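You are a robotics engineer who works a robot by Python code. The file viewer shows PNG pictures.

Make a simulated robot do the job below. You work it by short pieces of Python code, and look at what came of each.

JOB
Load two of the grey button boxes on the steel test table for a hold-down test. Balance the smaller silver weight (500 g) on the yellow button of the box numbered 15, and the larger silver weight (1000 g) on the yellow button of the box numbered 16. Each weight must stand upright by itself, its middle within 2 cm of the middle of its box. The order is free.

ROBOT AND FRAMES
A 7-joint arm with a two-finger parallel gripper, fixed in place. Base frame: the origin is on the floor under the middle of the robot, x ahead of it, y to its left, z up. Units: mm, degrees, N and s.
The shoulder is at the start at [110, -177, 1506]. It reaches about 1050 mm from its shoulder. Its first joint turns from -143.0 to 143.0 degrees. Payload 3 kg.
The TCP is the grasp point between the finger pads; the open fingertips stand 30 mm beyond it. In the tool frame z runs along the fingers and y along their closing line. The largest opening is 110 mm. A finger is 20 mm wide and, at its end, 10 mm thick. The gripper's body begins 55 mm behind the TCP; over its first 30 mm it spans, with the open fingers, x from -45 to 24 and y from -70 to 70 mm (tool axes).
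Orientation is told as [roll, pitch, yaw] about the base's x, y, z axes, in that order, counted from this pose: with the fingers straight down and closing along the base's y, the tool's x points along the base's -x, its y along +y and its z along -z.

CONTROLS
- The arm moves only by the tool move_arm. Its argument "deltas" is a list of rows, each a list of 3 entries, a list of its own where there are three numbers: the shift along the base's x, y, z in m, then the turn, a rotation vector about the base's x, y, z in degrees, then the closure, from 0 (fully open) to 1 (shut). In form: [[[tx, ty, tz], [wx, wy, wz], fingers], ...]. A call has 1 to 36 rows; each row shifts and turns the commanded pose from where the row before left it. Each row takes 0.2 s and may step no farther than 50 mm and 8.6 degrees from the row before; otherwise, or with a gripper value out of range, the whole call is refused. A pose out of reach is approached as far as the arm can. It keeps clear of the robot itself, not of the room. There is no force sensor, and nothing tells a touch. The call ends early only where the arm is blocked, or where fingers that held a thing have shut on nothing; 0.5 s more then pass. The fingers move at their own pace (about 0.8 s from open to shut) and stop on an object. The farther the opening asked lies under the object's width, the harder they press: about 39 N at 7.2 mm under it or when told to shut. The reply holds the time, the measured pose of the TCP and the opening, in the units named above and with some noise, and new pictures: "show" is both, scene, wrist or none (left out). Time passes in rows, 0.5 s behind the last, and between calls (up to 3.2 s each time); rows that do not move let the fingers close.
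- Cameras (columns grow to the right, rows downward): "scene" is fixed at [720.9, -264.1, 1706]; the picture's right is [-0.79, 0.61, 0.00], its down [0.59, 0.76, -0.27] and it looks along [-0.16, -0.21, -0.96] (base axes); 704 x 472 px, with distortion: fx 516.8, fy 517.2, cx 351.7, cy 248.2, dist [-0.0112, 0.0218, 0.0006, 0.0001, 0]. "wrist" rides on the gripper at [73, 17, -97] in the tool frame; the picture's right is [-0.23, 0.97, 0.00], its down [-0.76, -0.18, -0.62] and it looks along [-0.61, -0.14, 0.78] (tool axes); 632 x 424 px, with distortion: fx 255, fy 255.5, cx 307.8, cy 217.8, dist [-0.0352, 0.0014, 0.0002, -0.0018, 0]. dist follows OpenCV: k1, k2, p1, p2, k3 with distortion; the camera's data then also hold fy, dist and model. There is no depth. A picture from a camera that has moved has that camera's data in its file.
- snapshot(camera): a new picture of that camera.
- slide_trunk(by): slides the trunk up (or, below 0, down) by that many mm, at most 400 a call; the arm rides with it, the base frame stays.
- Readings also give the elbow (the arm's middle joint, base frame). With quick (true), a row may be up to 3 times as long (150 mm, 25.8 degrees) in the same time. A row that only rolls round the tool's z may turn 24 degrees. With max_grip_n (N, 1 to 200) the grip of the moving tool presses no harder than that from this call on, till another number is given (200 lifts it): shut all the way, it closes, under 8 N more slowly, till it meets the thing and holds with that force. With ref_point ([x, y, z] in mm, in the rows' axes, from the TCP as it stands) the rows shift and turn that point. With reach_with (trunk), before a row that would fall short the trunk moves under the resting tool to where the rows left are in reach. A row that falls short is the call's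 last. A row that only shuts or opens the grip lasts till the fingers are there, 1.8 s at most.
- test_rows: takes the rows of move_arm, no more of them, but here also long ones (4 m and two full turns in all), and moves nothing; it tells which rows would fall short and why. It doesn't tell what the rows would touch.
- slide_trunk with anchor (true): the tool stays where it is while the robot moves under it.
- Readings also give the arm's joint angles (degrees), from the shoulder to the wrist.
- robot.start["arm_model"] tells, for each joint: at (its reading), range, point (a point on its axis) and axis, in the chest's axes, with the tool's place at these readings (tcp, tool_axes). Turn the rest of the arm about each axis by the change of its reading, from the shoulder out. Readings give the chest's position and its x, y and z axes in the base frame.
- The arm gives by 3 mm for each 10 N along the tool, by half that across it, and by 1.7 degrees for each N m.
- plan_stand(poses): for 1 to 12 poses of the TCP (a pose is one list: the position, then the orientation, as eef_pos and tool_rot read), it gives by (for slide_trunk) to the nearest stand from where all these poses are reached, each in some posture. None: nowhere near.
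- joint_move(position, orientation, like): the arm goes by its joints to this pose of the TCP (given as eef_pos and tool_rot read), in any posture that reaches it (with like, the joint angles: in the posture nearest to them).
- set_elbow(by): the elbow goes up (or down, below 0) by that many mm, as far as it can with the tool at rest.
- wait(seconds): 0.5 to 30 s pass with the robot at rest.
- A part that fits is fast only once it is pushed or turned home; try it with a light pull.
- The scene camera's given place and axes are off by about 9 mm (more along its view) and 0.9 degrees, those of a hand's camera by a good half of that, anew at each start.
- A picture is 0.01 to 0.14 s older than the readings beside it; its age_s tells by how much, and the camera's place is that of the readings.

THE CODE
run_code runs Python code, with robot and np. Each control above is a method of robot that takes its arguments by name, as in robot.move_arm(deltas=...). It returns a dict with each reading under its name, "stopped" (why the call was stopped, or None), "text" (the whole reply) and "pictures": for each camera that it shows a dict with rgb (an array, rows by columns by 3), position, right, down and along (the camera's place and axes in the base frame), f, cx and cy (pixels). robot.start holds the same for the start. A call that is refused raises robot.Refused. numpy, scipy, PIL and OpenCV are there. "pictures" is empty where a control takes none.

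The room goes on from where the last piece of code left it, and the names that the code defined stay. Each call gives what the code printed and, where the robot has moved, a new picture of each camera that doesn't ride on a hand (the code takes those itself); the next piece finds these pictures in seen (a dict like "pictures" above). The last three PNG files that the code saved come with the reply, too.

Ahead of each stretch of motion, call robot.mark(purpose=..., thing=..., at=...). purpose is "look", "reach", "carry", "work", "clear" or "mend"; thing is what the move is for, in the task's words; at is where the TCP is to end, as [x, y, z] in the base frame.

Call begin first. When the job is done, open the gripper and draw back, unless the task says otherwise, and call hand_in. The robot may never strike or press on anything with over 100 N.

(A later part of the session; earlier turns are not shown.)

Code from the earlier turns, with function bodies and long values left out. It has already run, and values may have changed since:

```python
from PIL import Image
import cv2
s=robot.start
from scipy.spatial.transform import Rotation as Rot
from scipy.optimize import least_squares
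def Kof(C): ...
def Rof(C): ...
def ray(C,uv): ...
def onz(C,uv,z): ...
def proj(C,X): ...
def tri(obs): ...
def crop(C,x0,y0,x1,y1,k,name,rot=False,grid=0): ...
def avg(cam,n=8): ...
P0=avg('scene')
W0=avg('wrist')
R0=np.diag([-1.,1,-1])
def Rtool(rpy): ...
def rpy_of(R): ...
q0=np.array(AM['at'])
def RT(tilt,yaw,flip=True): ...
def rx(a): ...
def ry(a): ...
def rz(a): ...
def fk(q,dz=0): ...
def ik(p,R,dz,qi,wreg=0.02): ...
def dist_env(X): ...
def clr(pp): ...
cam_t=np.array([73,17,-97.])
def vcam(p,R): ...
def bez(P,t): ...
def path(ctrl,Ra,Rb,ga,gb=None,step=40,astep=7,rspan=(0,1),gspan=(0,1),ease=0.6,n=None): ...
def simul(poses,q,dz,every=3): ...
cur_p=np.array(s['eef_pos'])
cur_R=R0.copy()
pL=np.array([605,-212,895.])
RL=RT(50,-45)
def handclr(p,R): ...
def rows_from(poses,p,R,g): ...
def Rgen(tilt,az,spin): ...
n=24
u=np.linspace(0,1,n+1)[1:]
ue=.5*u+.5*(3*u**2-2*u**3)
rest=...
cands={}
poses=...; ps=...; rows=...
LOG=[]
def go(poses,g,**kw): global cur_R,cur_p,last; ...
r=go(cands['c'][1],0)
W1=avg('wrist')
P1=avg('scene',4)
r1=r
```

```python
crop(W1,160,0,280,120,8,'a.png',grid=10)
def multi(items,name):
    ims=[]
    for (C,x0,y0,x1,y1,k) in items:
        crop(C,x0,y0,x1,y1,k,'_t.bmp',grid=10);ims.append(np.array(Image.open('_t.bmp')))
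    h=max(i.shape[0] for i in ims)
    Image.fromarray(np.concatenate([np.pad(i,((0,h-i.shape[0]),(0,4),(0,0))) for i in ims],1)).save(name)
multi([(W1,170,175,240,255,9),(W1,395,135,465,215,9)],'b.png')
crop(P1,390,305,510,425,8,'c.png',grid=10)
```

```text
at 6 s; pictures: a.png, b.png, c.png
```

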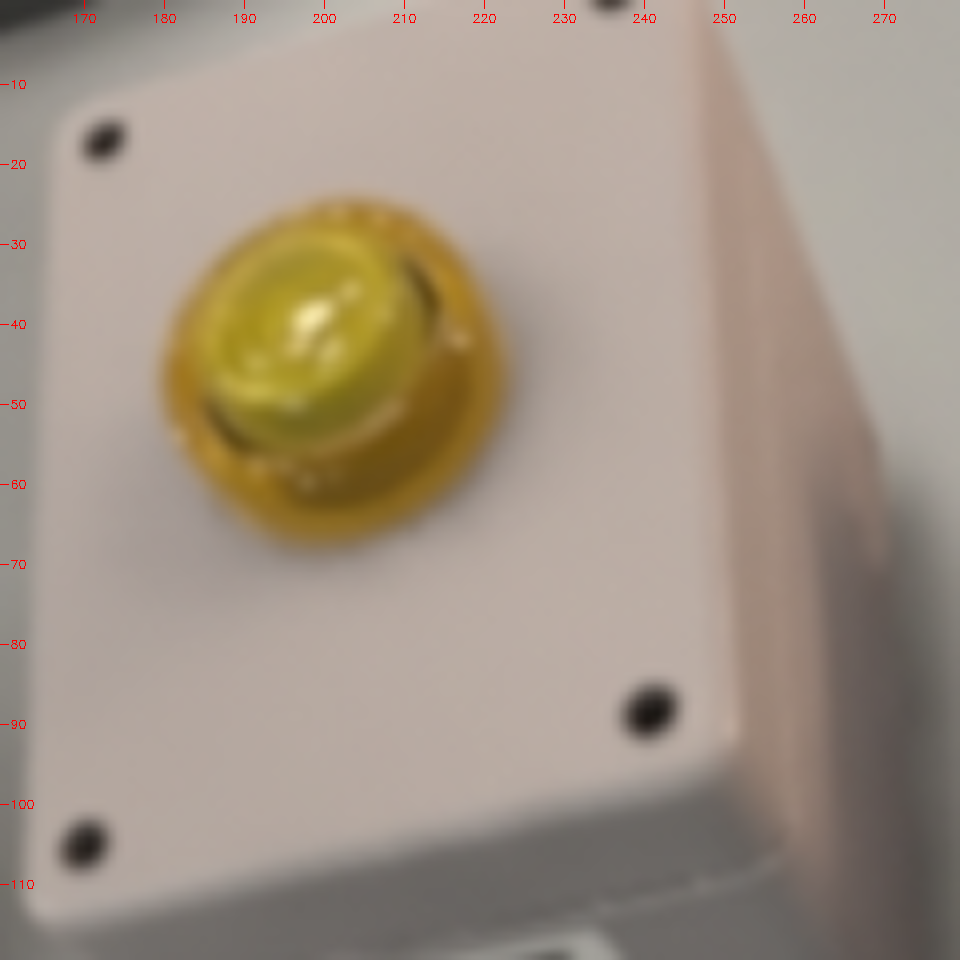

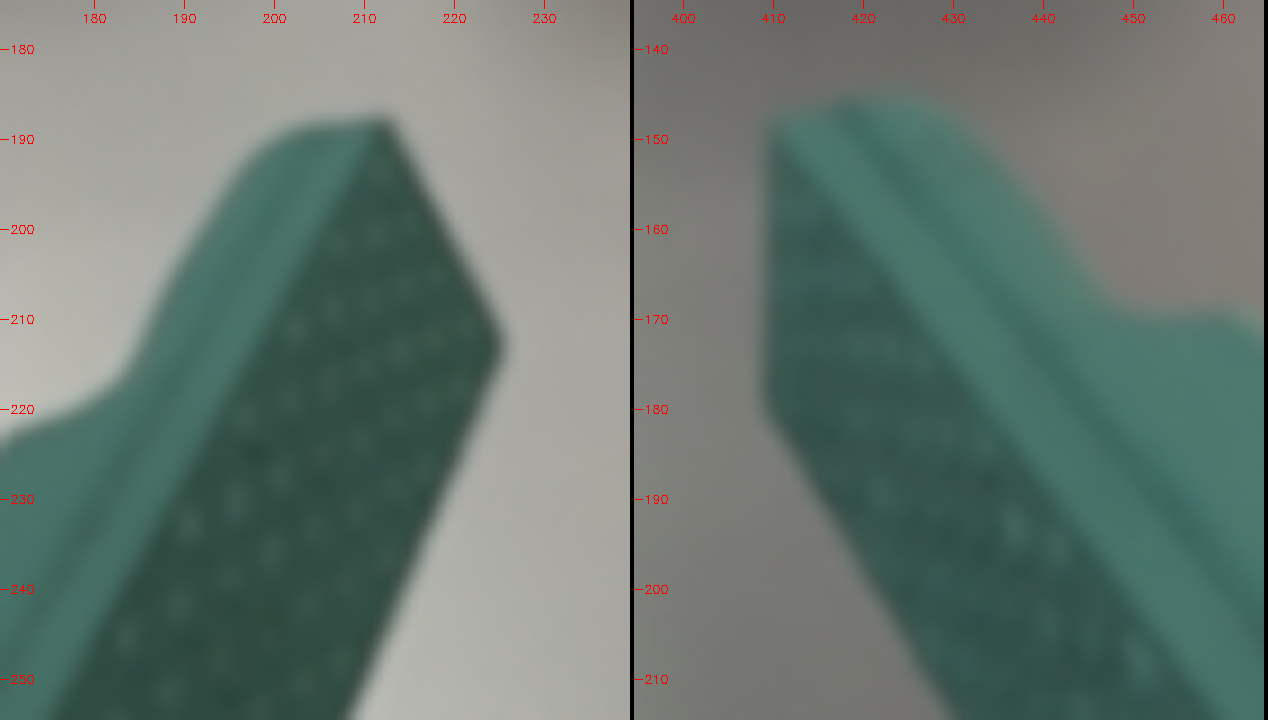

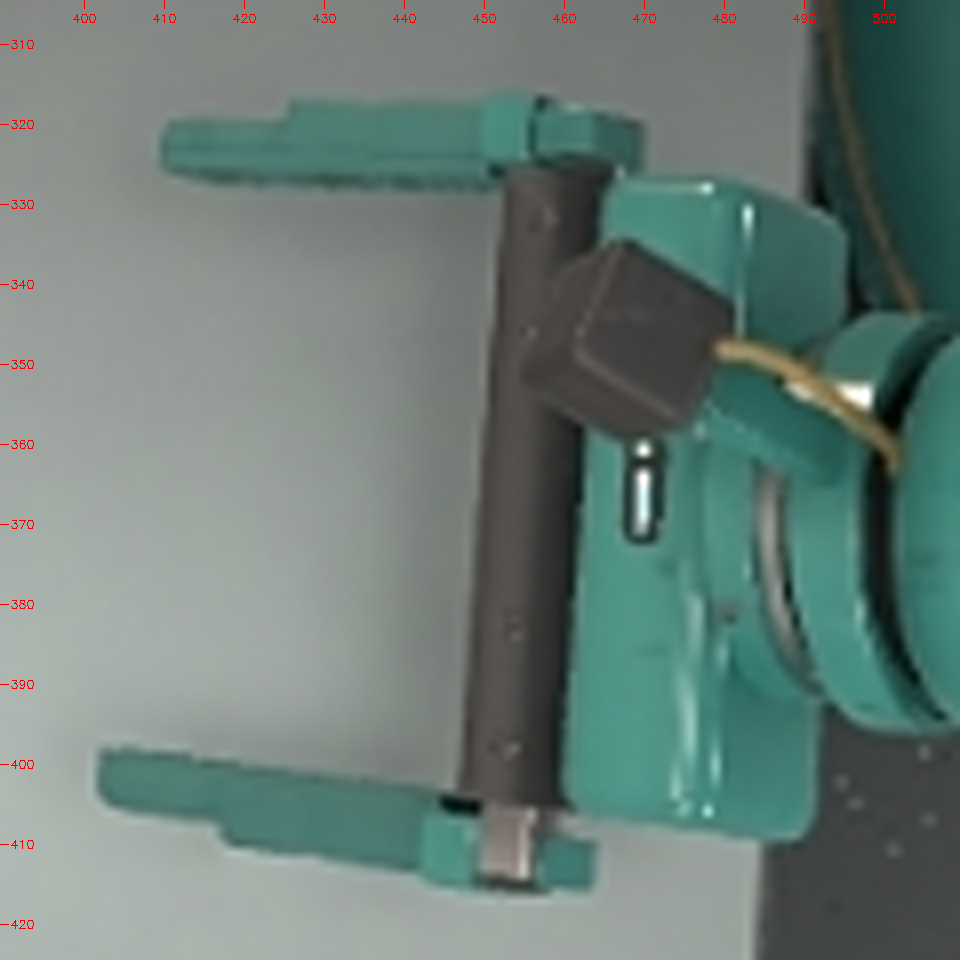

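```python
def dark(C,uv,r=4):
    g=C['rgb'].astype(float).mean(2);u,v=uv
    for _ in range(4):
        x0,y0=int(round(u)),int(round(v))
        yy,xx=np.mgrid[y0-r-1:y0+r+2,x0-r-1:x0+r+2];sub=g[yy,xx];d=np.hypot(xx-u,yy-v)
        bg=np.median(sub[(d>r-1)&(d<r+.6)]);mn=sub[d<r].min()
        w_=np.clip(bg-.25*(bg-mn)-sub,0,None)*(d<r)
        u,v=(w_*xx).sum()/w_.sum(),(w_*yy).sum()/w_.sum()
    return np.array([u,v])
cam_R=Rof(dict(right=[-0.2276,0.9738,0],down=[-0.76,-0.18,-0.62],along=[-0.61,-0.14,0.78]))
for Wk,rr in((W0,s),(W1,r1)):
    Rk=Rtool(rr['tool_rot']);print(np.round(Rk.T@Rof(Wk),4).tolist(),Rk.T@(Wk['position']-rr['eef_pos']))
print(np.round(cam_R,4).tolist())
def toolpose(C):
    R=Rof(C)@cam_R.T;return C['position']-R@cam_t,R
CAMS={'S':P0,'W0':W0,'W1':W1}
OBS=[]
def add(c,name,uv,r=4,sig=.3):
    p=dark(CAMS[c],uv,r) if r else np.array(uv,float);OBS.append((c,name,p,sig))
for nme,uv in dict(A1=(304,258),A2=(358,264),A3=(354,300.5),A4=(299,294),B1=(288,374.5),B2=(345,383.6),B3=(338.3,424),B4=(280.5,414.5)).items(): add('S',nme,uv,3,.2)
add('S','T1',(292.7,137),0,.6);add('W0','T1',(293.3,185.7),0,.8)
for nme,uv in dict(A2=(520,216),A3=(544.5,234),B2=(586,267.5),B3=(600,281)).items(): add('W0',nme,uv,3,.6)
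for nme,uv in dict(B4=(172.5,17),B3=(170,105),B2=(241,88.5),A3=(418,43.5),A2=(507.5,22.5)).items(): add('W1',nme,uv,6,.3)
FING=[((10,-54.85,30),(212.6,187.2)),((-10,-54.85,30),(226,212.8)),((10,54.85,30),(409.3,147.5)),((-10,54.85,30),(408.7,179.5))]
Ct=vcam([0,0,0],np.eye(3))
for X,uv in FING: print(proj(Ct,X),uv)
SF=[('W1',(10,54.85,30),(409.5,326.3)),('W1',(10,-54.85,30),(402,398))]
def mk(C,p,R):
    D=dict(C);D['position']=p;D['right'],D['down'],D['along']=R.T;return D
def rv(v): return Rot.from_rotvec(v,degrees=True).as_matrix()
def BA(verbose=True):
    global CAL,PTS,XC
    names=sorted({o[1] for o in OBS});wk=[k for k in CAMS if k!='S']
    def init(nm):
        ob=[(CAMS[c],uv) for c,n_,uv,_ in OBS if n_==nm]
        return tri(ob)[0] if len(ob)>1 else onz(*ob[0],857)
    x0=np.r_[np.zeros(12+6*len(wk)),np.concatenate([init(n_) for n_ in names])]
    TP={k:toolpose(CAMS[k]) for k in wk}
    def un(x):
        cams={'S':mk(P0,P0['position']+x[:3],rv(x[3:6])@Rof(P0))};tp={}
        for i,k in enumerate(wk):
            e=x[12+6*i:18+6*i];p,R=TP[k];p=p+e[:3];R=rv(e[3:])@R;tp[k]=(p,R)
            cams[k]=mk(CAMS[k],p+R@(cam_t+x[6:9]),R@rv(x[9:12])@cam_R)
        return cams,dict(zip(names,x[12+6*len(wk):].reshape(-1,3))),tp
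    def f(x):
        cams,P_,tp=un(x);r=[x[:3]/7,x[3:6]/.6,x[6:9]/3.5,x[9:12]/.4]
        for i in range(len(wk)): r+=[x[12+6*i:15+6*i]/.7,x[15+6*i:18+6*i]/.12]
        for c in cams:
            ob=[o for o in OBS if o[0]==c]
            if ob: r.append(((proj(cams[c],[P_[o[1]] for o in ob])-[o[2] for o in ob])/np.array([[o[3]] for o in ob])).ravel())
        Ct=mk(W0,cam_t+x[6:9],rv(x[9:12])@cam_R)
        r.append((proj(Ct,[a for a,_ in FING])-[b for _,b in FING]).ravel()/1.0)
        for k,X,uv in SF: r.append((proj(cams['S'],tp[k][0]+tp[k][1]@X)[0]-uv)/.8)
        zs=np.array([P_[n_][2] for n_ in names if n_[0] in'AB' and n_[1] in '1234']);r.append((zs-zs.mean())/.2)
        return np.concatenate(r)
    r=least_squares(f,x0);CAL,PTS,tp=un(r.x);XC=r.x
    sd=np.sqrt(np.diag(np.linalg.inv(r.jac.T@r.jac)))
    if verbose:
        print('chi2',2*r.cost,len(r.fun)-len(x0));print('scene',r.x[:6],'wrist',r.x[6:12],sd[6:12]);print(r.x[12:12+6*len(wk)].reshape(-1,6))
        for n_,s_ in zip(names,sd[12+6*len(wk):].reshape(-1,3)): print(n_,PTS[n_],s_,[(o[0],(proj(CAL[o[0]],PTS[n_])[0]-o[2]).round(1).tolist()) for o in OBS if o[1]==n_])
        Ct=mk(W0,cam_t+XC[6:9],rv(XC[9:12])@cam_R);print('fing',(proj(Ct,[a for a,_ in FING])-[b for _,b in FING]).ravel())
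BA()
print([onz(CAL['S'],uv,z)-s['eef_pos'] for uv in[(337,27),(326,17),(340,46)] for z in(1080,1110,1140)])
crop(P0,300,0,420,100,8,'a.png',grid=10)
```

```text
[[-0.2276, -0.7609, -0.6077], [0.9738, -0.1786, -0.1411], [-0.0012, -0.6239, 0.7815]] [ 72.57  16.2  -95.77]
[[-0.2259, -0.7617, -0.6073], [0.9741, -0.1779, -0.1394], [-0.0019, -0.6231, 0.7822]] [ 72.76  16.04 -95.21]
[[-0.2277, -0.7608, -0.6077], [0.9737, -0.179, -0.1407], [-0.0017, -0.6238, 0.7816]]
[[211.72 186.06]] (212.6, 187.2)
[[226.13 212.68]] (226, 212.8)
[[405.08 144.96]] (409.3, 147.5)
[[405.08 177.68]] (408.7, 179.5)
chi2 48.17543384553252 31
scene [-3.52  1.99  1.78  0.87 -0.15 -0.1 ] wrist [-0.9  -0.92  1.61  0.34  0.42 -0.47] [0.62 0.6  0.68 0.2  0.2  0.14]
[[ 0.08  0.1  -0.   -0.09  0.07  0.08]
 [-0.05 -0.12 -0.01  0.01  0.04 -0.08]]
A1 [ 650.55 -471.46  846.68] [1.12 1.1  1.16] [('S', [-0.0, -0.0])]
A2 [ 583.51 -406.5   846.56] [0.89 0.81 1.14] [('S', [-0.0, 0.0]), ('W0', [0.5, 1.0]), ('W1', [0.1, 0.0])]
A3 [ 626.94 -361.36  846.77] [0.85 0.77 1.14] [('S', [-0.0, -0.0]), ('W0', [-0.5, -0.7]), ('W1', [-0.1, 0.1])]
A4 [ 693.81 -426.3   846.68] [1.11 1.04 1.16] [('S', [-0.0, 0.0])]
B1 [ 785.62 -332.54  846.68] [1.29 1.05 1.16] [('S', [-0.0, 0.0])]
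B2 [ 722.02 -264.66  846.56] [1.07 0.83 1.15] [('S', [0.0, 0.0]), ('W0', [0.9, 1.7]), ('W1', [0.2, -0.0])]
B3 [ 767.76 -221.77  846.76] [1.28 0.93 1.15] [('S', [-0.0, 0.0]), ('W0', [-0.6, -2.4]), ('W1', [-0.1, -0.1])]
B4 [ 831.5  -289.71  846.72] [1.48 1.08 1.16] [('S', [-0.1, -0.0]), ('W1', [0.0, 0.1])]
T1 [ 516.57 -700.2   775.56] [1.84 1.58 3.1 ] [('S', [0.2, 0.2]), ('W0', [-0.3, 0.2])]
fing [-0.31 -0.83  0.53  0.67 -0.6  -0.61 -0.52  0.53]
[array([31.7 , -9.07, 69.9 ]), array([45.33,  9.82, 99.9 ]), array([ 58.97,  28.7 , 129.9 ]), array([ 34.08, -31.77,  69.9 ]), array([ 47.6, -11.8,  99.9]), array([ 61.12,   8.17, 129.9 ]), array([47.16, 18.14, 69.9 ]), array([60.05, 35.73, 99.9 ]), array([ 72.95,  53.31, 129.9 ])]
at 6 s; pictures: a.png
```

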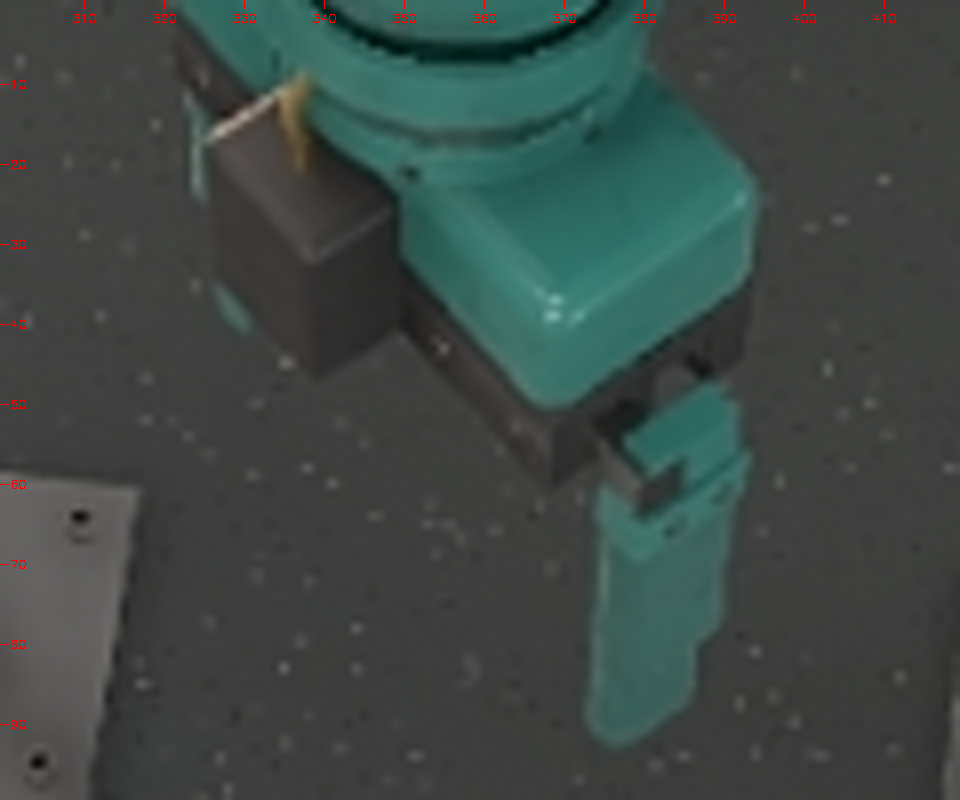

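```python
cam_t=np.array([72.7,16.1,-95.5]);BA()
S=CAL['S']
cA=np.mean([PTS['A%d'%i] for i in(1,2,3,4)],0);cB=np.mean([PTS['B%d'%i] for i in(1,2,3,4)],0);print(cA,cB)
print('table screw',tri([(S,(478.5,360)),(CAL['W1'],(10.5,385.7))]))
def circ(c,r,n=60):
    a=np.linspace(0,2*np.pi,n,endpoint=False);return np.array(c)+np.c_[r*np.cos(a),r*np.sin(a),0*a]
def over(C,X,k=10,m=10):
    uv=proj(C,np.concatenate(X));x0,y0=np.maximum(uv.min(0).astype(int)-m,0);x1,y1=uv.max(0).astype(int)+m
    im=cv2.resize(C['rgb'][y0:y1,x0:x1],None,fx=k,fy=k,interpolation=cv2.INTER_CUBIC)
    cols=[(255,0,0),(0,255,0),(0,0,255),(255,0,255),(0,255,255)]
    for j,Xi in enumerate(X):
        for u in proj(C,Xi): cv2.circle(im,(int((u[0]-x0+.5)*k),int((u[1]-y0+.5)*k)),1,cols[j%5],-1)
    return im
def side(ims,name):
    h=max(i.shape[0] for i in ims);Image.fromarray(np.concatenate([np.pad(i,((0,h-i.shape[0]),(0,4),(0,0))) for i in ims],1)).save(name)
for h in(8,10,12,14,16): print(h,proj(CAL['W1'],cB+[0,0,h]))
Z=np.array([0,0,1.])
side([over(CAL['W1'],[circ(cB+Z*1,18.3),circ(cB+Z*9,14.5),circ(cB+Z*14,11)])],'a.png')
for z in(795,800,805,810): print(z,onz(S,(225.3,277.5),z),onz(S,(238.7,202.3),z))
print(onz(S,(227.7,280),770),onz(S,(242,208.3),770),tri([(S,(238.7,202.3)),(CAL['W0'],(351,269))]))
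```

```text
chi2 47.58511843085414 31
scene [-4.06  2.17  1.36  0.87 -0.08 -0.07] wrist [-0.68 -0.06  0.14  0.35  0.46 -0.49] [0.62 0.6  0.68 0.2  0.2  0.14]
[[ 0.04  0.09 -0.06 -0.09  0.08  0.08]
 [ 0.   -0.11  0.05  0.01  0.04 -0.08]]
A1 [ 649.29 -470.83  848.34] [1.12 1.09 1.15] [('S', [0.0, -0.0])]
A2 [ 582.37 -406.05  848.23] [0.89 0.81 1.14] [('S', [-0.0, 0.0]), ('W0', [0.4, 1.0]), ('W1', [0.1, 0.0])]
A3 [ 625.68 -360.98  848.44] [0.85 0.77 1.13] [('S', [-0.0, -0.0]), ('W0', [-0.5, -0.7]), ('W1', [-0.1, 0.0])]
A4 [ 692.43 -425.74  848.34] [1.1  1.04 1.15] [('S', [0.0, 0.0])]
B1 [ 783.96 -332.14  848.34] [1.29 1.05 1.15] [('S', [0.0, -0.0])]
B2 [ 720.48 -264.46  848.22] [1.07 0.82 1.15] [('S', [0.0, 0.0]), ('W0', [0.9, 1.7]), ('W1', [0.2, -0.1])]
B3 [ 766.08 -221.66  848.42] [1.28 0.93 1.14] [('S', [-0.0, 0.0]), ('W0', [-0.6, -2.4]), ('W1', [-0.2, -0.1])]
B4 [ 829.7 -289.4  848.4] [1.48 1.08 1.16] [('S', [-0.1, -0.0]), ('W1', [0.0, 0.1])]
T1 [ 515.68 -699.12  777.58] [1.84 1.58 3.1 ] [('S', [0.2, 0.1]), ('W0', [-0.3, 0.2])]
fing [-0.32 -0.84  0.5   0.68 -0.51 -0.53 -0.45  0.63]
[ 637.44 -415.9   848.34] [ 775.06 -276.91  848.34]
table screw (array([ 570.21, -187.4 , 1008.15]), [array([-9.36, -0.54]), array([-2680.  ,  5938.98])])
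8 [[198.66  42.19]]
10 [[197.25  40.15]]
12 [[195.81  38.09]]
14 [[194.35  35.98]]
16 [[192.86  33.84]]
795 [ 778.08 -541.61  795.  ] [ 677.98 -644.76  795.  ]
800 [ 777.74 -540.08  800.  ] [ 678.19 -642.66  800.  ]
805 [ 777.41 -538.54  805.  ] [ 678.4  -640.56  805.  ]
810 [ 777.07 -537.01  810.  ] [ 678.61 -638.46  810.  ]
[ 778.9  -542.69  770.  ] [ 678.8  -641.39  770.  ] (array([ 678.51, -636.4 ,  812.89]), [array([0.37, 0.28]), array([-0.38,  0.28])])
at 6 s; pictures: a.png
```

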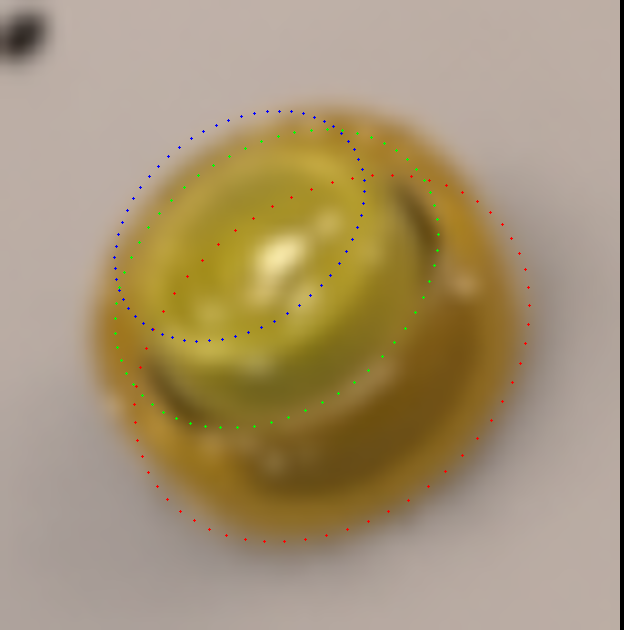

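```python
BOX=[cA.copy(),cB.copy(),np.array([912,-138,848.])]
wS=np.array([777.3,-538.5,777.]);wB=np.array([678.5,-637.5,777.])
def dirv(yaw): return np.array([np.cos(np.radians(yaw)),np.sin(np.radians(yaw)),0])
yS=-42;RS=RT(35,yS);gS=wS-9*dirv(yS)+Z*35
hS=gS+Z*190
rows,poses=path([cur_p,[620,-290,1000],hS],cur_R,RS,0,0.25,step=38)
print(len(rows),max(np.linalg.norm(r[0]) for r in rows))
q=simul(poses,np.array(last['joint angles']),0,2)
D=Z*130
rest=[(gS+D,RS),(gS+D+Z*100,RS),(cB+Z*80+D,RT(35,-30)),(cB+Z*40+D,RT(35,-30)),(cB+Z*130+D,RT(35,-30)),(wB+Z*130+D,RT(35,-52)),(wB+Z*35+D,RT(35,-52)),(wB+Z*140+D,RT(35,-52)),(cA+Z*70+D,RT(35,-45)),(cA+Z*40+D,RT(35,-45)),(cA+Z*130+D,RT(35,-45))]
print(robot.test_rows(deltas=rows+rows_from(rest,hS,RS,0.25))['text'])
```

```text
14 0.035971310803769745
0 [ 607. -221.  906.] [-37.  -1.  30.  27.  11. -34. -89.] e0 arm214 hand84
2 [ 618. -254.  936.] [-28.  -0.  32.  29.  17. -33. -95.] e0 arm247 hand77
4 [ 641. -305.  965.] [ -19.    2.   33.   28.   24.  -32. -104.] e0 arm237 hand78
6 [ 672. -366.  984.] [ -15.    4.   32.   25.   28.  -30. -117.] e0 arm231 hand97
8 [ 707. -427.  995.] [ -14.    8.   30.   21.   29.  -28. -133.] e0 arm241 hand109
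10 [ 739. -481. 1000.] [ -11.   13.   26.   16.   23.  -26. -150.] e0 arm249 hand135
12 [ 763. -520. 1002.] [  -5.   17.   21.   12.   14.  -24. -161.] e0 arm255 hand164
13 [ 771. -532. 1002.] [  -1.   19.   19.   10.   11.  -23. -164.] e0 arm258 hand172
every row is in reach
at 6 s; pictures: scene
```

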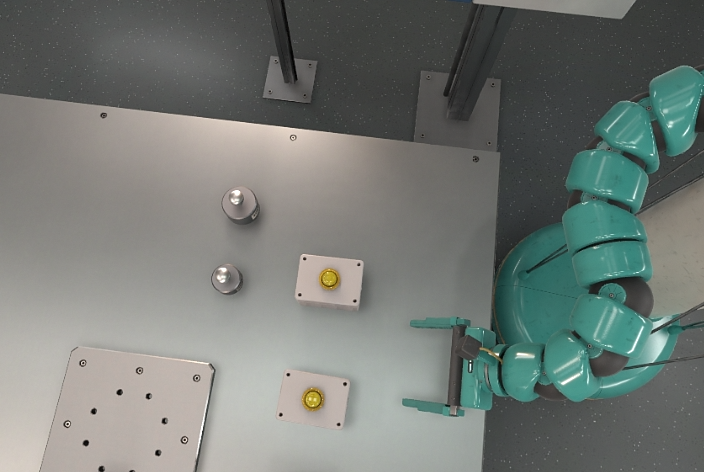

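```python
robot.mark(purpose='reach',thing='smaller silver weight (500 g)',at=gS.round().tolist())
r2=go(poses,[x[2] for x in rows])
W2=avg('wrist')
Image.fromarray(W2['rgb']).resize((1264,848),Image.LANCZOS).save('w.png')
print(toolpose(W2)[0])
```

```text
clock: 9.2
eef_pos: [768.4, -531.4, 1001.6]
tool_rot: [0.1, 34.8, 138.3]
width: 83.0
joint angles: [-10.1, 19.1, 24.2, 8.2, 16.1, -21.5, -166.4]
elbow: [478.4, -330.2, 1196.6]
joints allow a turn about the tool's z of: [350.0, -10.0]
trunk travel left (down, up): [-813.0, 77.0]
chest position: [3.7, -1.6, 1421.1]
chest axes: [[1.0, 0.0004, -0.0021], [-0.0004, 1.0, 0.0022], [0.0021, -0.0022, 1.0]]
stopped None | err [-2.21  1.08 -0.4 ] [0.07 0.2  0.24]
[ 768.37 -532.36 1003.27]
at 9 s; pictures: scene, w.png
```

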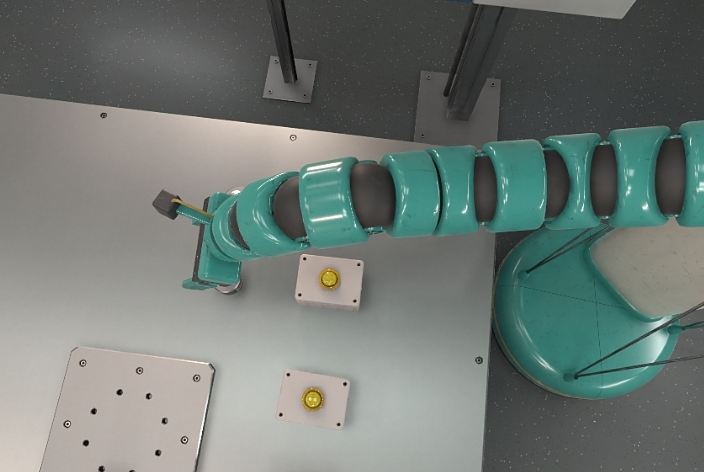

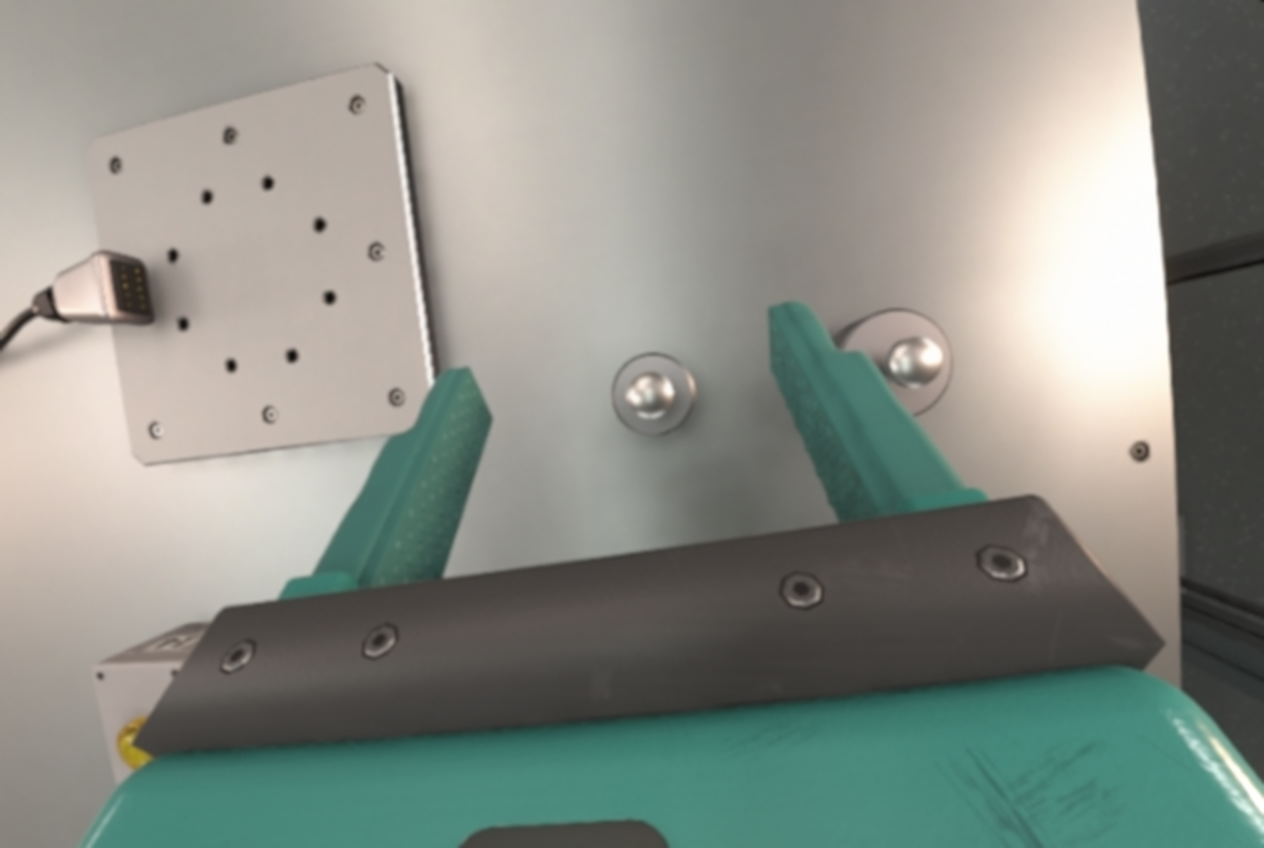

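```python
print([robot.snapshot(camera='wrist')['pictures']['wrist']['position'] for i in range(3)])
print(fk(last['joint angles'])[0][-1], clr(fk(last['joint angles'],-130)[0]))
r3=robot.slide_trunk(by=-130);print(r3['text']);last=r3;cur_p=cur_p-Z*130
W3=avg('wrist');P3=avg('scene',4)
Image.fromarray(W3['rgb']).resize((1264,848),Image.LANCZOS).save('w.png')
print(toolpose(W3)[0])
```

```text
[array([ 761.4, -547.6, 1123.2]), array([ 761.4, -547.6, 1123.2]), array([ 761.4, -547.6, 1123.2])]
[ 766.57 -531.53 1006.06] 134.74684046780428
clock: 11.4
eef_pos: [769.1, -531.5, 872.3]
tool_rot: [0.2, 35.0, 138.1]
width: 83.0
joint angles: [-10.1, 19.1, 24.1, 8.3, 16.0, -21.6, -166.2]
elbow: [475.9, -328.2, 1063.8]
trunk travel left (down, up): [-683.0, 207.0]
chest position: [3.1, -2.8, 1290.1]
chest axes: [[1.0, 0.0, -0.002], [0.0, 1.0, 0.0021], [0.002, -0.0021, 1.0]]
[ 768.34 -531.88  873.75]
at 11 s; pictures: scene, w.png
```

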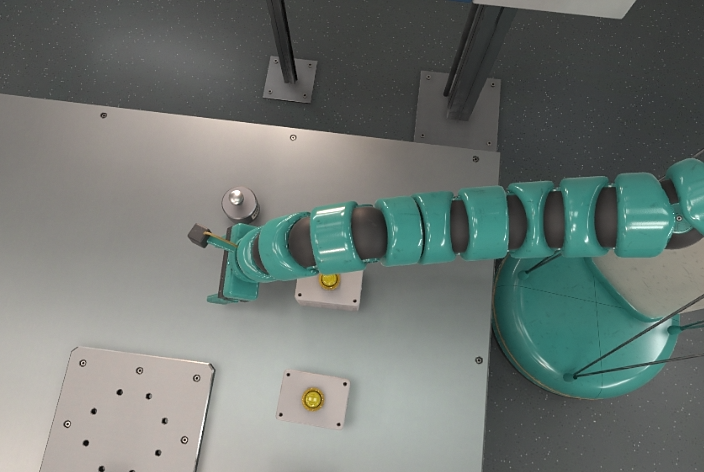

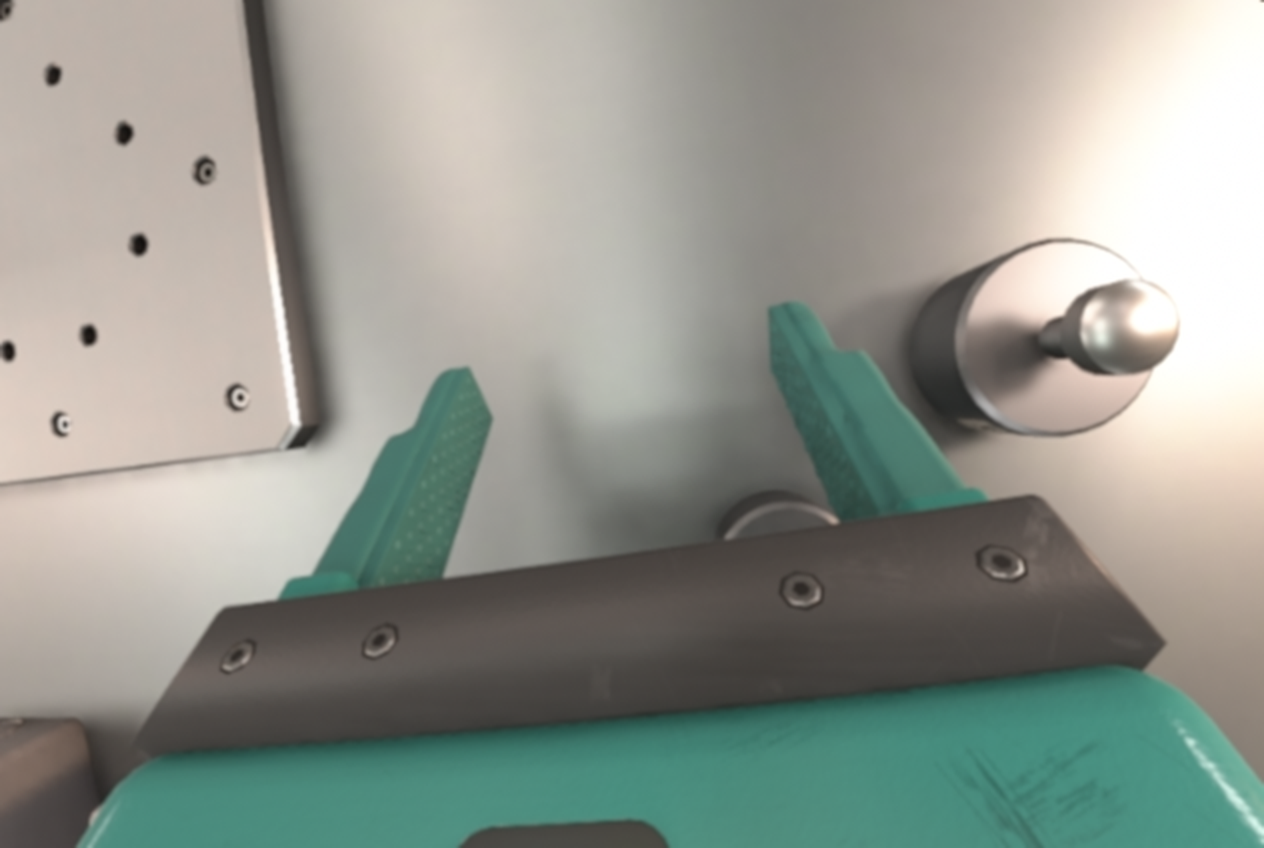

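```python
CAMS['W2']=W2;CAMS['W3']=W3
for nme,a,b,c in [('H1',(119.5,392),(319.5/2,224.5/2),(124/2,132/2)),('H2',(148.5,396),(329.5/2,297.5/2),(138.5/2,244/2)),('H3',(164.5,420.5),(292/2,355.5/2),(88.5/2,334.5/2)),('H4',(93.5,411),(267.5/2,183/2),(53/2,74.5/2)),('H5',(85.7,442.7),(207/2,197/2),None),('H6',(158,452.5),(231/2,365.5/2),None)]:
    add('S',nme,a,5,.3);add('W2',nme,b,5,.3)
    if c: add('W3',nme,c,7,.4)
add('W2','T1',(569.5,225.3),0,.6);add('W2','B4',(50,338),3,.4)
BA();S=CAL['S']
cA=np.mean([PTS['A%d'%i] for i in(1,2,3,4)],0);cB=np.mean([PTS['B%d'%i] for i in(1,2,3,4)],0);print(cA,cB)
print('small before',tri([(S,(225.3,277.5)),(CAL['W2'],(326.7,196.7))]))
print('big top',tri([(S,(238.7,202.3)),(CAL['W3'],(527,168))]),'knob',tri([(S,(235.8,196.8)),(CAL['W2'],(457.5,180.5)),(CAL['W3'],(561.5,163))]))
Wn=robot.snapshot(camera='wrist')['pictures']['wrist']
multi([(W3,345,230,435,285,8),(W2,295,165,360,230,8)],'a.png')
crop(P3,180,175,330,325,6,'b.png',grid=10)
print(onz(CAL['W3'],(392,281),808))
```

```text
chi2 10833.83947919912 49
scene [120.16  -9.31  48.74   2.4    6.76   0.84] wrist [-16.71 -13.75  -5.41  -3.     5.37  -3.6 ] [0.52 0.49 0.62 0.15 0.16 0.11]
[[ 11.65  -8.28  11.94   0.51  -2.27  -1.97]
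 [ 11.91  11.74  19.02   0.55  -2.36   0.66]
 [-16.81   3.02 -17.78  -1.73  -1.09   2.26]
 [ -7.95  -6.39 -13.66  -1.37   2.44  -0.12]]
A1 [ 668.42 -468.62  871.4 ] [0.78 0.83 0.84] [('S', [-0.0, -0.0])]
A2 [ 596.44 -404.75  871.59] [0.68 0.72 0.83] [('S', [-0.6, 0.0]), ('W0', [0.5, 5.9]), ('W1', [0.7, 1.2])]
A3 [ 641.72 -355.09  871.28] [0.63 0.68 0.83] [('S', [-0.2, 0.5]), ('W0', [0.4, 4.0]), ('W1', [0.8, 0.3])]
A4 [ 712.78 -420.32  871.4 ] [0.74 0.82 0.84] [('S', [-0.0, -0.0])]
B1 [ 805.61 -321.38  871.4 ] [0.81 0.88 0.84] [('S', [-0.0, -0.0])]
B2 [ 737.25 -252.21  870.42] [0.73 0.73 0.83] [('S', [1.1, -0.1]), ('W0', [1.5, 4.5]), ('W1', [-0.3, -1.2])]
B3 [ 782.63 -208.15  870.07] [0.85 0.82 0.84] [('S', [1.3, -1.0]), ('W0', [-1.0, -0.5]), ('W1', [-2.1, -1.7])]
B4 [ 856.72 -277.51  873.66] [0.88 0.93 0.83] [('S', [-3.1, 1.7]), ('W1', [-2.4, 1.2]), ('W2', [11.3, 4.6])]
H1 [1067.38 -490.65  721.86] [1.77 1.21 1.89] [('S', [-1.3, -1.3]), ('W2', [-1.0, 0.3]), ('W3', [0.4, 1.2])]
H2 [1028.76 -450.91  712.72] [1.64 1.16 1.91] [('S', [1.5, -0.2]), ('W2', [-2.8, -0.8]), ('W3', [2.5, -0.7])]
H3 [1026.8  -393.3   705.84] [1.63 1.23 1.86] [('S', [3.7, 0.2]), ('W2', [-3.5, -1.7]), ('W3', [3.0, -2.1])]
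H4 [1120.21 -489.    725.99] [1.94 1.32 1.86] [('S', [-2.5, -1.6]), ('W2', [1.0, 1.2]), ('W3', [-1.7, 1.8])]
H5 [1154.74 -446.    727.5 ] [2.08 1.44 1.93] [('S', [-0.9, -0.6]), ('W2', [-0.3, 1.0])]
H6 [1068.76 -352.82  694.29] [1.88 1.35 2.03] [('S', [2.9, 1.0]), ('W2', [0.1, -2.9])]
T1 [ 526.97 -711.5   796.4 ] [1.16 1.08 1.69] [('S', [-1.9, 1.5]), ('W0', [-12.1, 8.4]), ('W2', [-1.7, 6.7])]
fing [ -2.37 -12.8   -3.17  -7.12   3.67  -8.7    2.57  -5.51]
[ 654.84 -412.2   871.42] [ 795.55 -264.81  871.39]
small before (array([ 784.12, -578.92,  638.03]), [array([2.54, 0.33]), array([-0.39, -2.97])])
big top (array([ 696.68, -620.98,  856.82]), [array([4.45, 1.46]), array([  1.86, -17.94])]) knob (array([ 688.24, -632.14,  864.71]), [array([ 7.52, -1.77]), array([-11.76,  -1.1 ]), array([ 10.09, -24.81])])
[ 691.   -532.72  808.  ]
at 11 s; pictures: a.png, b.png
```

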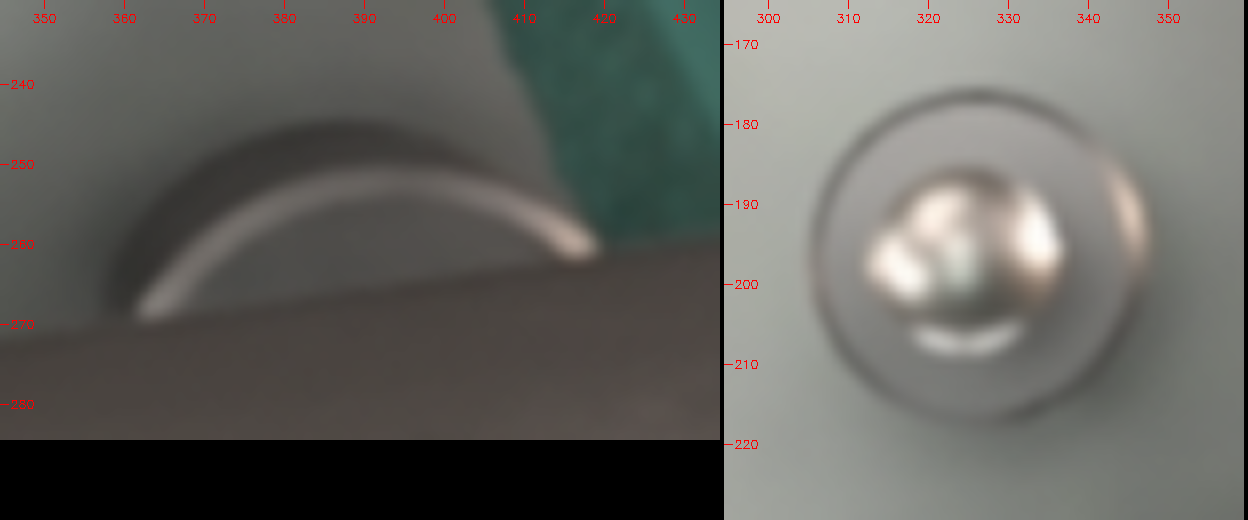

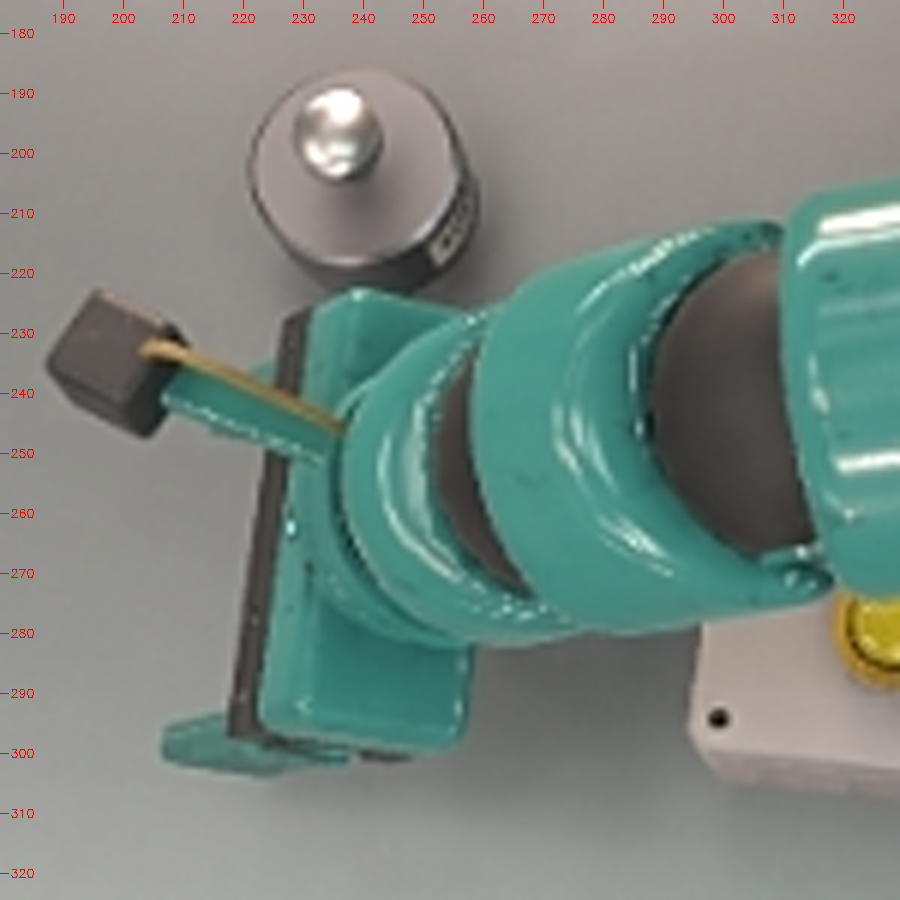

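```python
OBS[:]=[o for o in OBS if o[1][0]!='H']
h=lambda *a:(a[0]/2,a[1]/2)
for nme,a,b,c in [('H1',(119.5,392),h(329.5,297.5),h(138.5,244)),('H2',(148.5,396),h(292,355.5),h(88.5,334.5)),('H3',(164.5,420.5),h(231,365.5),None),('H4',(93.5,411),h(319.5,224.5),h(124,132)),('H5',(85.7,442.7),h(267.5,183),h(53,74.5)),('H6',(158,452.5),h(183,323.5),None)]:
    add('S',nme,a,5,.5);add('W2',nme,b,5,.5)
    if c: add('W3',nme,c,7,.7)
BA();S=CAL['S']
cA=np.mean([PTS['A%d'%i] for i in(1,2,3,4)],0);cB=np.mean([PTS['B%d'%i] for i in(1,2,3,4)],0);print(cA,cB)
print('small before',tri([(S,(225.3,277.5)),(CAL['W2'],(326.3,196.7))]))
print('big top',tri([(S,(238.7,202.3)),(CAL['W3'],(527,168))]),'knob',tri([(S,(235.8,196.8)),(CAL['W2'],(457.5,180.5)),(CAL['W3'],(561.5,163))]))
def fitc(C,uvs,z,r=None):
    X=np.array([onz(C,u,z)[:2] for u in uvs])
    f=lambda p:np.linalg.norm(X-p[:2],axis=1)-(p[2] if r is None else r)
    o=least_squares(f,np.r_[onz(C,np.mean(uvs,0)+[0,5],z)[:2],25]);return o.x,o.fun
top=[(361,268),(370,258),(380,252.2),(393,249.8),(405,251.5),(413,255),(419.5,259.5)]
bot=[(357.8,268),(360,261),(365,253.5),(375,246.8),(387,244.5),(398,246.3)]
print(fitc(CAL['W2'],[(305.3,196.5),(326,175.7),(347.5,196),(326,217.6)],807))
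print(fitc(CAL['W3'],top,806),fitc(CAL['W3'],top,806,26),fitc(CAL['W3'],bot,778,26))
```

```text
chi2 15854.858267123027 49
scene [132.85  -6.68  23.88   2.52   7.98   1.35] wrist [-14.48 -11.79  -4.53  -2.15   4.51  -3.98] [0.52 0.49 0.62 0.15 0.16 0.12]
[[ 11.27  -6.89  12.48   0.56  -2.2   -1.78]
 [ 11.36  12.4   16.94   0.67  -2.34   0.48]
 [-19.42   1.7  -17.74  -2.22  -1.53   2.68]
 [ -4.54  -7.14 -11.92  -0.77   2.84  -0.3 ]]
A1 [ 668.59 -460.88  870.14] [0.79 0.83 0.85] [('S', [-0.0, -0.0])]
A2 [ 597.27 -399.78  870.26] [0.69 0.72 0.83] [('S', [-0.8, -0.2]), ('W0', [1.7, 6.3]), ('W1', [0.7, 1.2])]
A3 [ 641.14 -350.75  870.07] [0.64 0.68 0.84] [('S', [-0.3, 0.2]), ('W0', [1.0, 4.0]), ('W1', [0.6, 0.4])]
A4 [ 711.62 -413.17  870.14] [0.75 0.82 0.85] [('S', [-0.0, -0.0])]
B1 [ 801.44 -315.69  870.14] [0.81 0.89 0.85] [('S', [-0.0, -0.0])]
B2 [ 734.1  -249.02  869.26] [0.73 0.74 0.84] [('S', [1.0, -0.2]), ('W0', [1.2, 4.0]), ('W1', [-0.3, -1.1])]
B3 [ 778.27 -205.29  868.98] [0.84 0.83 0.84] [('S', [1.2, -0.8]), ('W0', [-1.6, -1.2]), ('W1', [-1.8, -1.6])]
B4 [ 850.5  -272.36  872.15] [0.88 0.95 0.84] [('S', [-2.8, 1.6]), ('W1', [-2.3, 0.8]), ('W2', [10.9, 4.9])]
H1 [1042.39 -452.25  703.19] [1.86 1.29 2.22] [('S', [14.6, 6.7]), ('W2', [-3.3, -8.7]), ('W3', [5.9, -8.8])]
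H2 [ 997.06 -410.79  743.94] [1.52 1.22 1.83] [('S', [15.7, 5.9]), ('W2', [-0.1, -7.9]), ('W3', [0.7, -8.4])]
H3 [1006.16 -376.31  764.86] [1.55 1.28 1.88] [('S', [2.9, 1.0]), ('W2', [0.1, -2.7])]
H4 [1112.45 -479.92  679.02] [2.23 1.44 2.42] [('S', [1.1, -1.0]), ('W2', [-5.0, -3.5]), ('W3', [4.9, 2.9])]
H5 [1156.34 -466.14  691.75] [2.32 1.52 2.27] [('S', [-12.9, -10.9]), ('W2', [-4.9, 4.6]), ('W3', [-0.9, 14.4])]
H6 [1053.7  -356.35  756.59] [1.73 1.39 1.87] [('S', [-8.8, -3.3]), ('W2', [-0.4, 8.4])]
T1 [ 530.44 -711.21  799.53] [1.18 1.08 1.68] [('S', [-5.0, -3.2]), ('W0', [-12.0, 8.9]), ('W2', [-3.5, 9.1])]
fing [ -2.96 -13.54  -3.86  -8.14   3.36  -7.06   1.82  -4.07]
[ 654.66 -406.15  870.15] [ 791.08 -260.59  870.13]
small before (array([ 780.36, -576.18,  619.26]), [array([0.01, 0.  ]), array([-0.  , -0.02])])
big top (array([ 704.12, -608.15,  871.4 ]), [array([0.94, 0.35]), array([ 0.66, -4.16])]) knob (array([ 692.05, -625.96,  871.41]), [array([ 4.16, -5.36]), array([-18.64,   1.31]), array([ 12.38, -12.94])])
(array([ 763.04, -555.79,   24.36]), array([ 0., -0.,  0., -0.]))
(array([ 687.3 , -530.63,   25.97]), array([-0.03, -0.01,  0.09, -0.01, -0.05, -0.06,  0.07])) (array([ 687.28, -530.61,   25.  ]), array([-0.03, -0.01,  0.09, -0.01, -0.05, -0.06,  0.07])) (array([ 683.88, -534.07,   25.  ]), array([-0.67, -0.02,  0.5 ,  0.42, -0.06, -0.48]))
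at 11 s; pictures: none, as the robot has not moved
```

```python
OBS[:]=[o for o in OBS if o[1][0]!='H' and o[0] not in('W2','W3')]
BA(False);S=CAL['S']
cA=np.mean([PTS['A%d'%i] for i in(1,2,3,4)],0);cB=np.mean([PTS['B%d'%i] for i in(1,2,3,4)],0);print(cA,cB)
print('S',np.array([onz(S,u,790) for u in[(85.7,442.7),(93.5,411),(119.5,392),(148.5,396),(164.5,420.5),(158,452.5),(196.5,378)]]))
print('W2',np.array([onz(CAL['W2'],h(*u),790) for u in[(207,197),(267.5,183),(319.5,224.5),(329.5,297.5),(292,355.5),(231,365.5),(183,323.5),(396,397)]]))
print('W3',np.array([onz(CAL['W3'],h(*u),790) for u in[(53,74.5),(124,132),(138.5,244),(88.5,334.5),(238,397)]]))
print('T1',PTS['T1'],onz(CAL['W2'],(569.5,225.3),777),onz(S,(103.5,115),777));print('B4',PTS['B4'],onz(CAL['W2'],(50,338),848))
```

```text
[ 637.44 -415.9   848.34] [ 775.06 -276.91  848.34]
S [[1119.6  -452.87  790.  ]
 [1083.77 -488.66  790.  ]
 [1033.09 -488.46  790.  ]
 [ 997.57 -452.66  790.  ]
 [ 997.43 -402.43  790.  ]
 [1033.1  -366.3   790.  ]
 [ 916.57 -427.62  790.  ]]
W2 [[1124.95 -451.85  790.  ]
 [1088.73 -488.13  790.  ]
 [1037.09 -488.29  790.  ]
 [1000.55 -452.02  790.  ]
 [1000.47 -401.09  790.  ]
 [1036.83 -364.46  790.  ]
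 [1088.27 -364.68  790.  ]
 [ 918.7  -426.97  790.  ]]
W3 [[1089.82 -487.73  790.  ]
 [1038.31 -488.12  790.  ]
 [1001.71 -451.31  790.  ]
 [1001.48 -400.03  790.  ]
 [ 918.52 -426.41  790.  ]]
T1 [ 515.68 -699.12  777.58] [ 516.4  -700.54  777.  ] [ 785.93 -967.92  777.  ]
B4 [ 829.7 -289.4  848.4] [ 953.86 -158.6   848.  ]
at 11 s; pictures: none, as the robot has not moved
```

```python
for nme,a,b,c in [('H1',(119.5,392),h(319.5,224.5),h(124,132)),('H2',(148.5,396),h(329.5,297.5),h(138.5,244)),('H3',(164.5,420.5),h(292,355.5),h(88.5,334.5)),('H4',(93.5,411),h(267.5,183),h(53,74.5)),('H5',(85.7,442.7),h(207,197),None),('H6',(158,452.5),h(231,365.5),None)]:
    add('S',nme,a,5,.5);add('W2',nme,b,5,.5)
    if c: add('W3',nme,c,7,.7)
add('W2','T1',(569.5,225.3),0,.6)
BA();S=CAL['S']
cA=np.mean([PTS['A%d'%i] for i in(1,2,3,4)],0);cB=np.mean([PTS['B%d'%i] for i in(1,2,3,4)],0);print(cA,cB)
print('small before',tri([(S,(225.3,277.5)),(CAL['W2'],(326.3,196.7))]))
print('big top',tri([(S,(238.7,202.3)),(CAL['W3'],(527,168))]),'knob',tri([(S,(235.8,196.8)),(CAL['W2'],(457.5,180.5)),(CAL['W3'],(561.5,163))]))
print(fitc(CAL['W2'],[(305.3,196.5),(326,175.7),(347.5,196),(326,217.6)],807))
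print(fitc(CAL['W3'],top,806),fitc(CAL['W3'],top,806,26),fitc(CAL['W3'],bot,778,26))
crop(W3,440,105,600,230,7,'a.png',grid=10)
```

```text
chi2 50.02610067397781 47
scene [-6.18  3.02  2.26  0.81 -0.24 -0.07] wrist [-0.52  0.02  0.25  0.38  0.39 -0.47] [0.59 0.56 0.66 0.18 0.17 0.13]
[[-0.04  0.01 -0.1  -0.11  0.09  0.09]
 [ 0.07 -0.14  0.11 -0.    0.03 -0.07]
 [-0.16  0.13 -0.22  0.02  0.06 -0.01]
 [ 0.19 -0.03  0.18  0.   -0.03 -0.01]]
A1 [ 649.49 -471.14  848.11] [0.87 0.8  1.04] [('S', [0.0, -0.0])]
A2 [ 582.52 -406.22  848.  ] [0.73 0.7  1.02] [('S', [-0.0, 0.1]), ('W0', [0.4, 0.9]), ('W1', [0.1, 0.0])]
A3 [ 625.86 -361.13  848.21] [0.69 0.66 1.02] [('S', [-0.0, -0.0]), ('W0', [-0.6, -0.7]), ('W1', [-0.1, 0.0])]
A4 [ 692.69 -426.01  848.11] [0.84 0.78 1.04] [('S', [0.0, -0.0])]
B1 [ 784.37 -332.29  848.11] [0.89 0.87 1.04] [('S', [0.0, -0.0])]
B2 [ 720.78 -264.51  847.99] [0.79 0.75 1.03] [('S', [0.0, 0.0]), ('W0', [0.9, 1.7]), ('W1', [0.2, -0.0])]
B3 [ 766.46 -221.64  848.2 ] [0.91 0.85 1.03] [('S', [-0.0, 0.0]), ('W0', [-0.6, -2.4]), ('W1', [-0.1, -0.1])]
B4 [ 830.17 -289.47  848.15] [0.98 0.93 1.03] [('S', [-0.0, -0.0]), ('W1', [0.0, 0.1])]
H1 [1033.28 -488.72  794.17] [1.81 1.26 2.04] [('S', [-0.1, -0.0]), ('W2', [0.1, 0.0]), ('W3', [-0.1, 0.1])]
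H2 [ 997.88 -453.03  793.91] [1.6  1.26 2.  ] [('S', [0.2, 0.1]), ('W2', [-0.0, -0.1]), ('W3', [-0.0, -0.1])]
H3 [ 997.92 -402.5   793.91] [1.5  1.36 1.9 ] [('S', [0.2, 0.0]), ('W2', [-0.1, -0.1]), ('W3', [-0.0, -0.1])]
H4 [1083.63 -488.74  794.5 ] [1.98 1.38 2.01] [('S', [-0.2, -0.0]), ('W2', [0.1, 0.1]), ('W3', [-0.1, 0.0])]
H5 [1119.08 -452.98  795.03] [2.17 1.56 2.31] [('S', [-0.2, -0.1]), ('W2', [0.0, 0.2])]
H6 [1033.61 -366.66  794.07] [1.72 1.47 2.21] [('S', [0.0, 0.0]), ('W2', [-0.0, -0.0])]
T1 [ 516.09 -699.81  777.2 ] [1.25 1.09 1.82] [('S', [0.1, 0.2]), ('W0', [-0.4, 0.2]), ('W2', [-0.0, 0.1])]
fing [-0.28 -0.81  0.56  0.69 -0.45 -0.5  -0.4   0.64]
[ 637.64 -416.13  848.11] [ 775.44 -276.98  848.11]
small before (array([ 777.89, -538.96,  805.27]), [array([ 0., -0.]), array([-0., -0.])])
big top (array([ 679.12, -637.65,  813.52]), [array([-0.04, -0.04]), array([-0.1 ,  0.13])]) knob (array([ 678.33, -638.04,  839.73]), [array([0.07, 0.07]), array([ 0.04, -0.03]), array([ 0.18, -0.22])])
(array([ 777.85, -538.88,   25.87]), array([ 0.15, -0.16,  0.15, -0.15]))
(array([ 692.47, -521.29,   26.83]), array([ 0.03, -0.09,  0.06,  0.03, -0.  , -0.06,  0.03])) (array([ 693.19, -521.96,   25.  ]), array([ 0.28, -0.09, -0.07, -0.12, -0.06,  0.01,  0.24])) (array([ 691.65, -521.86,   25.  ]), array([-0.39, -0.05,  0.31,  0.26, -0.06, -0.3 ]))
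at 11 s; pictures: a.png
```

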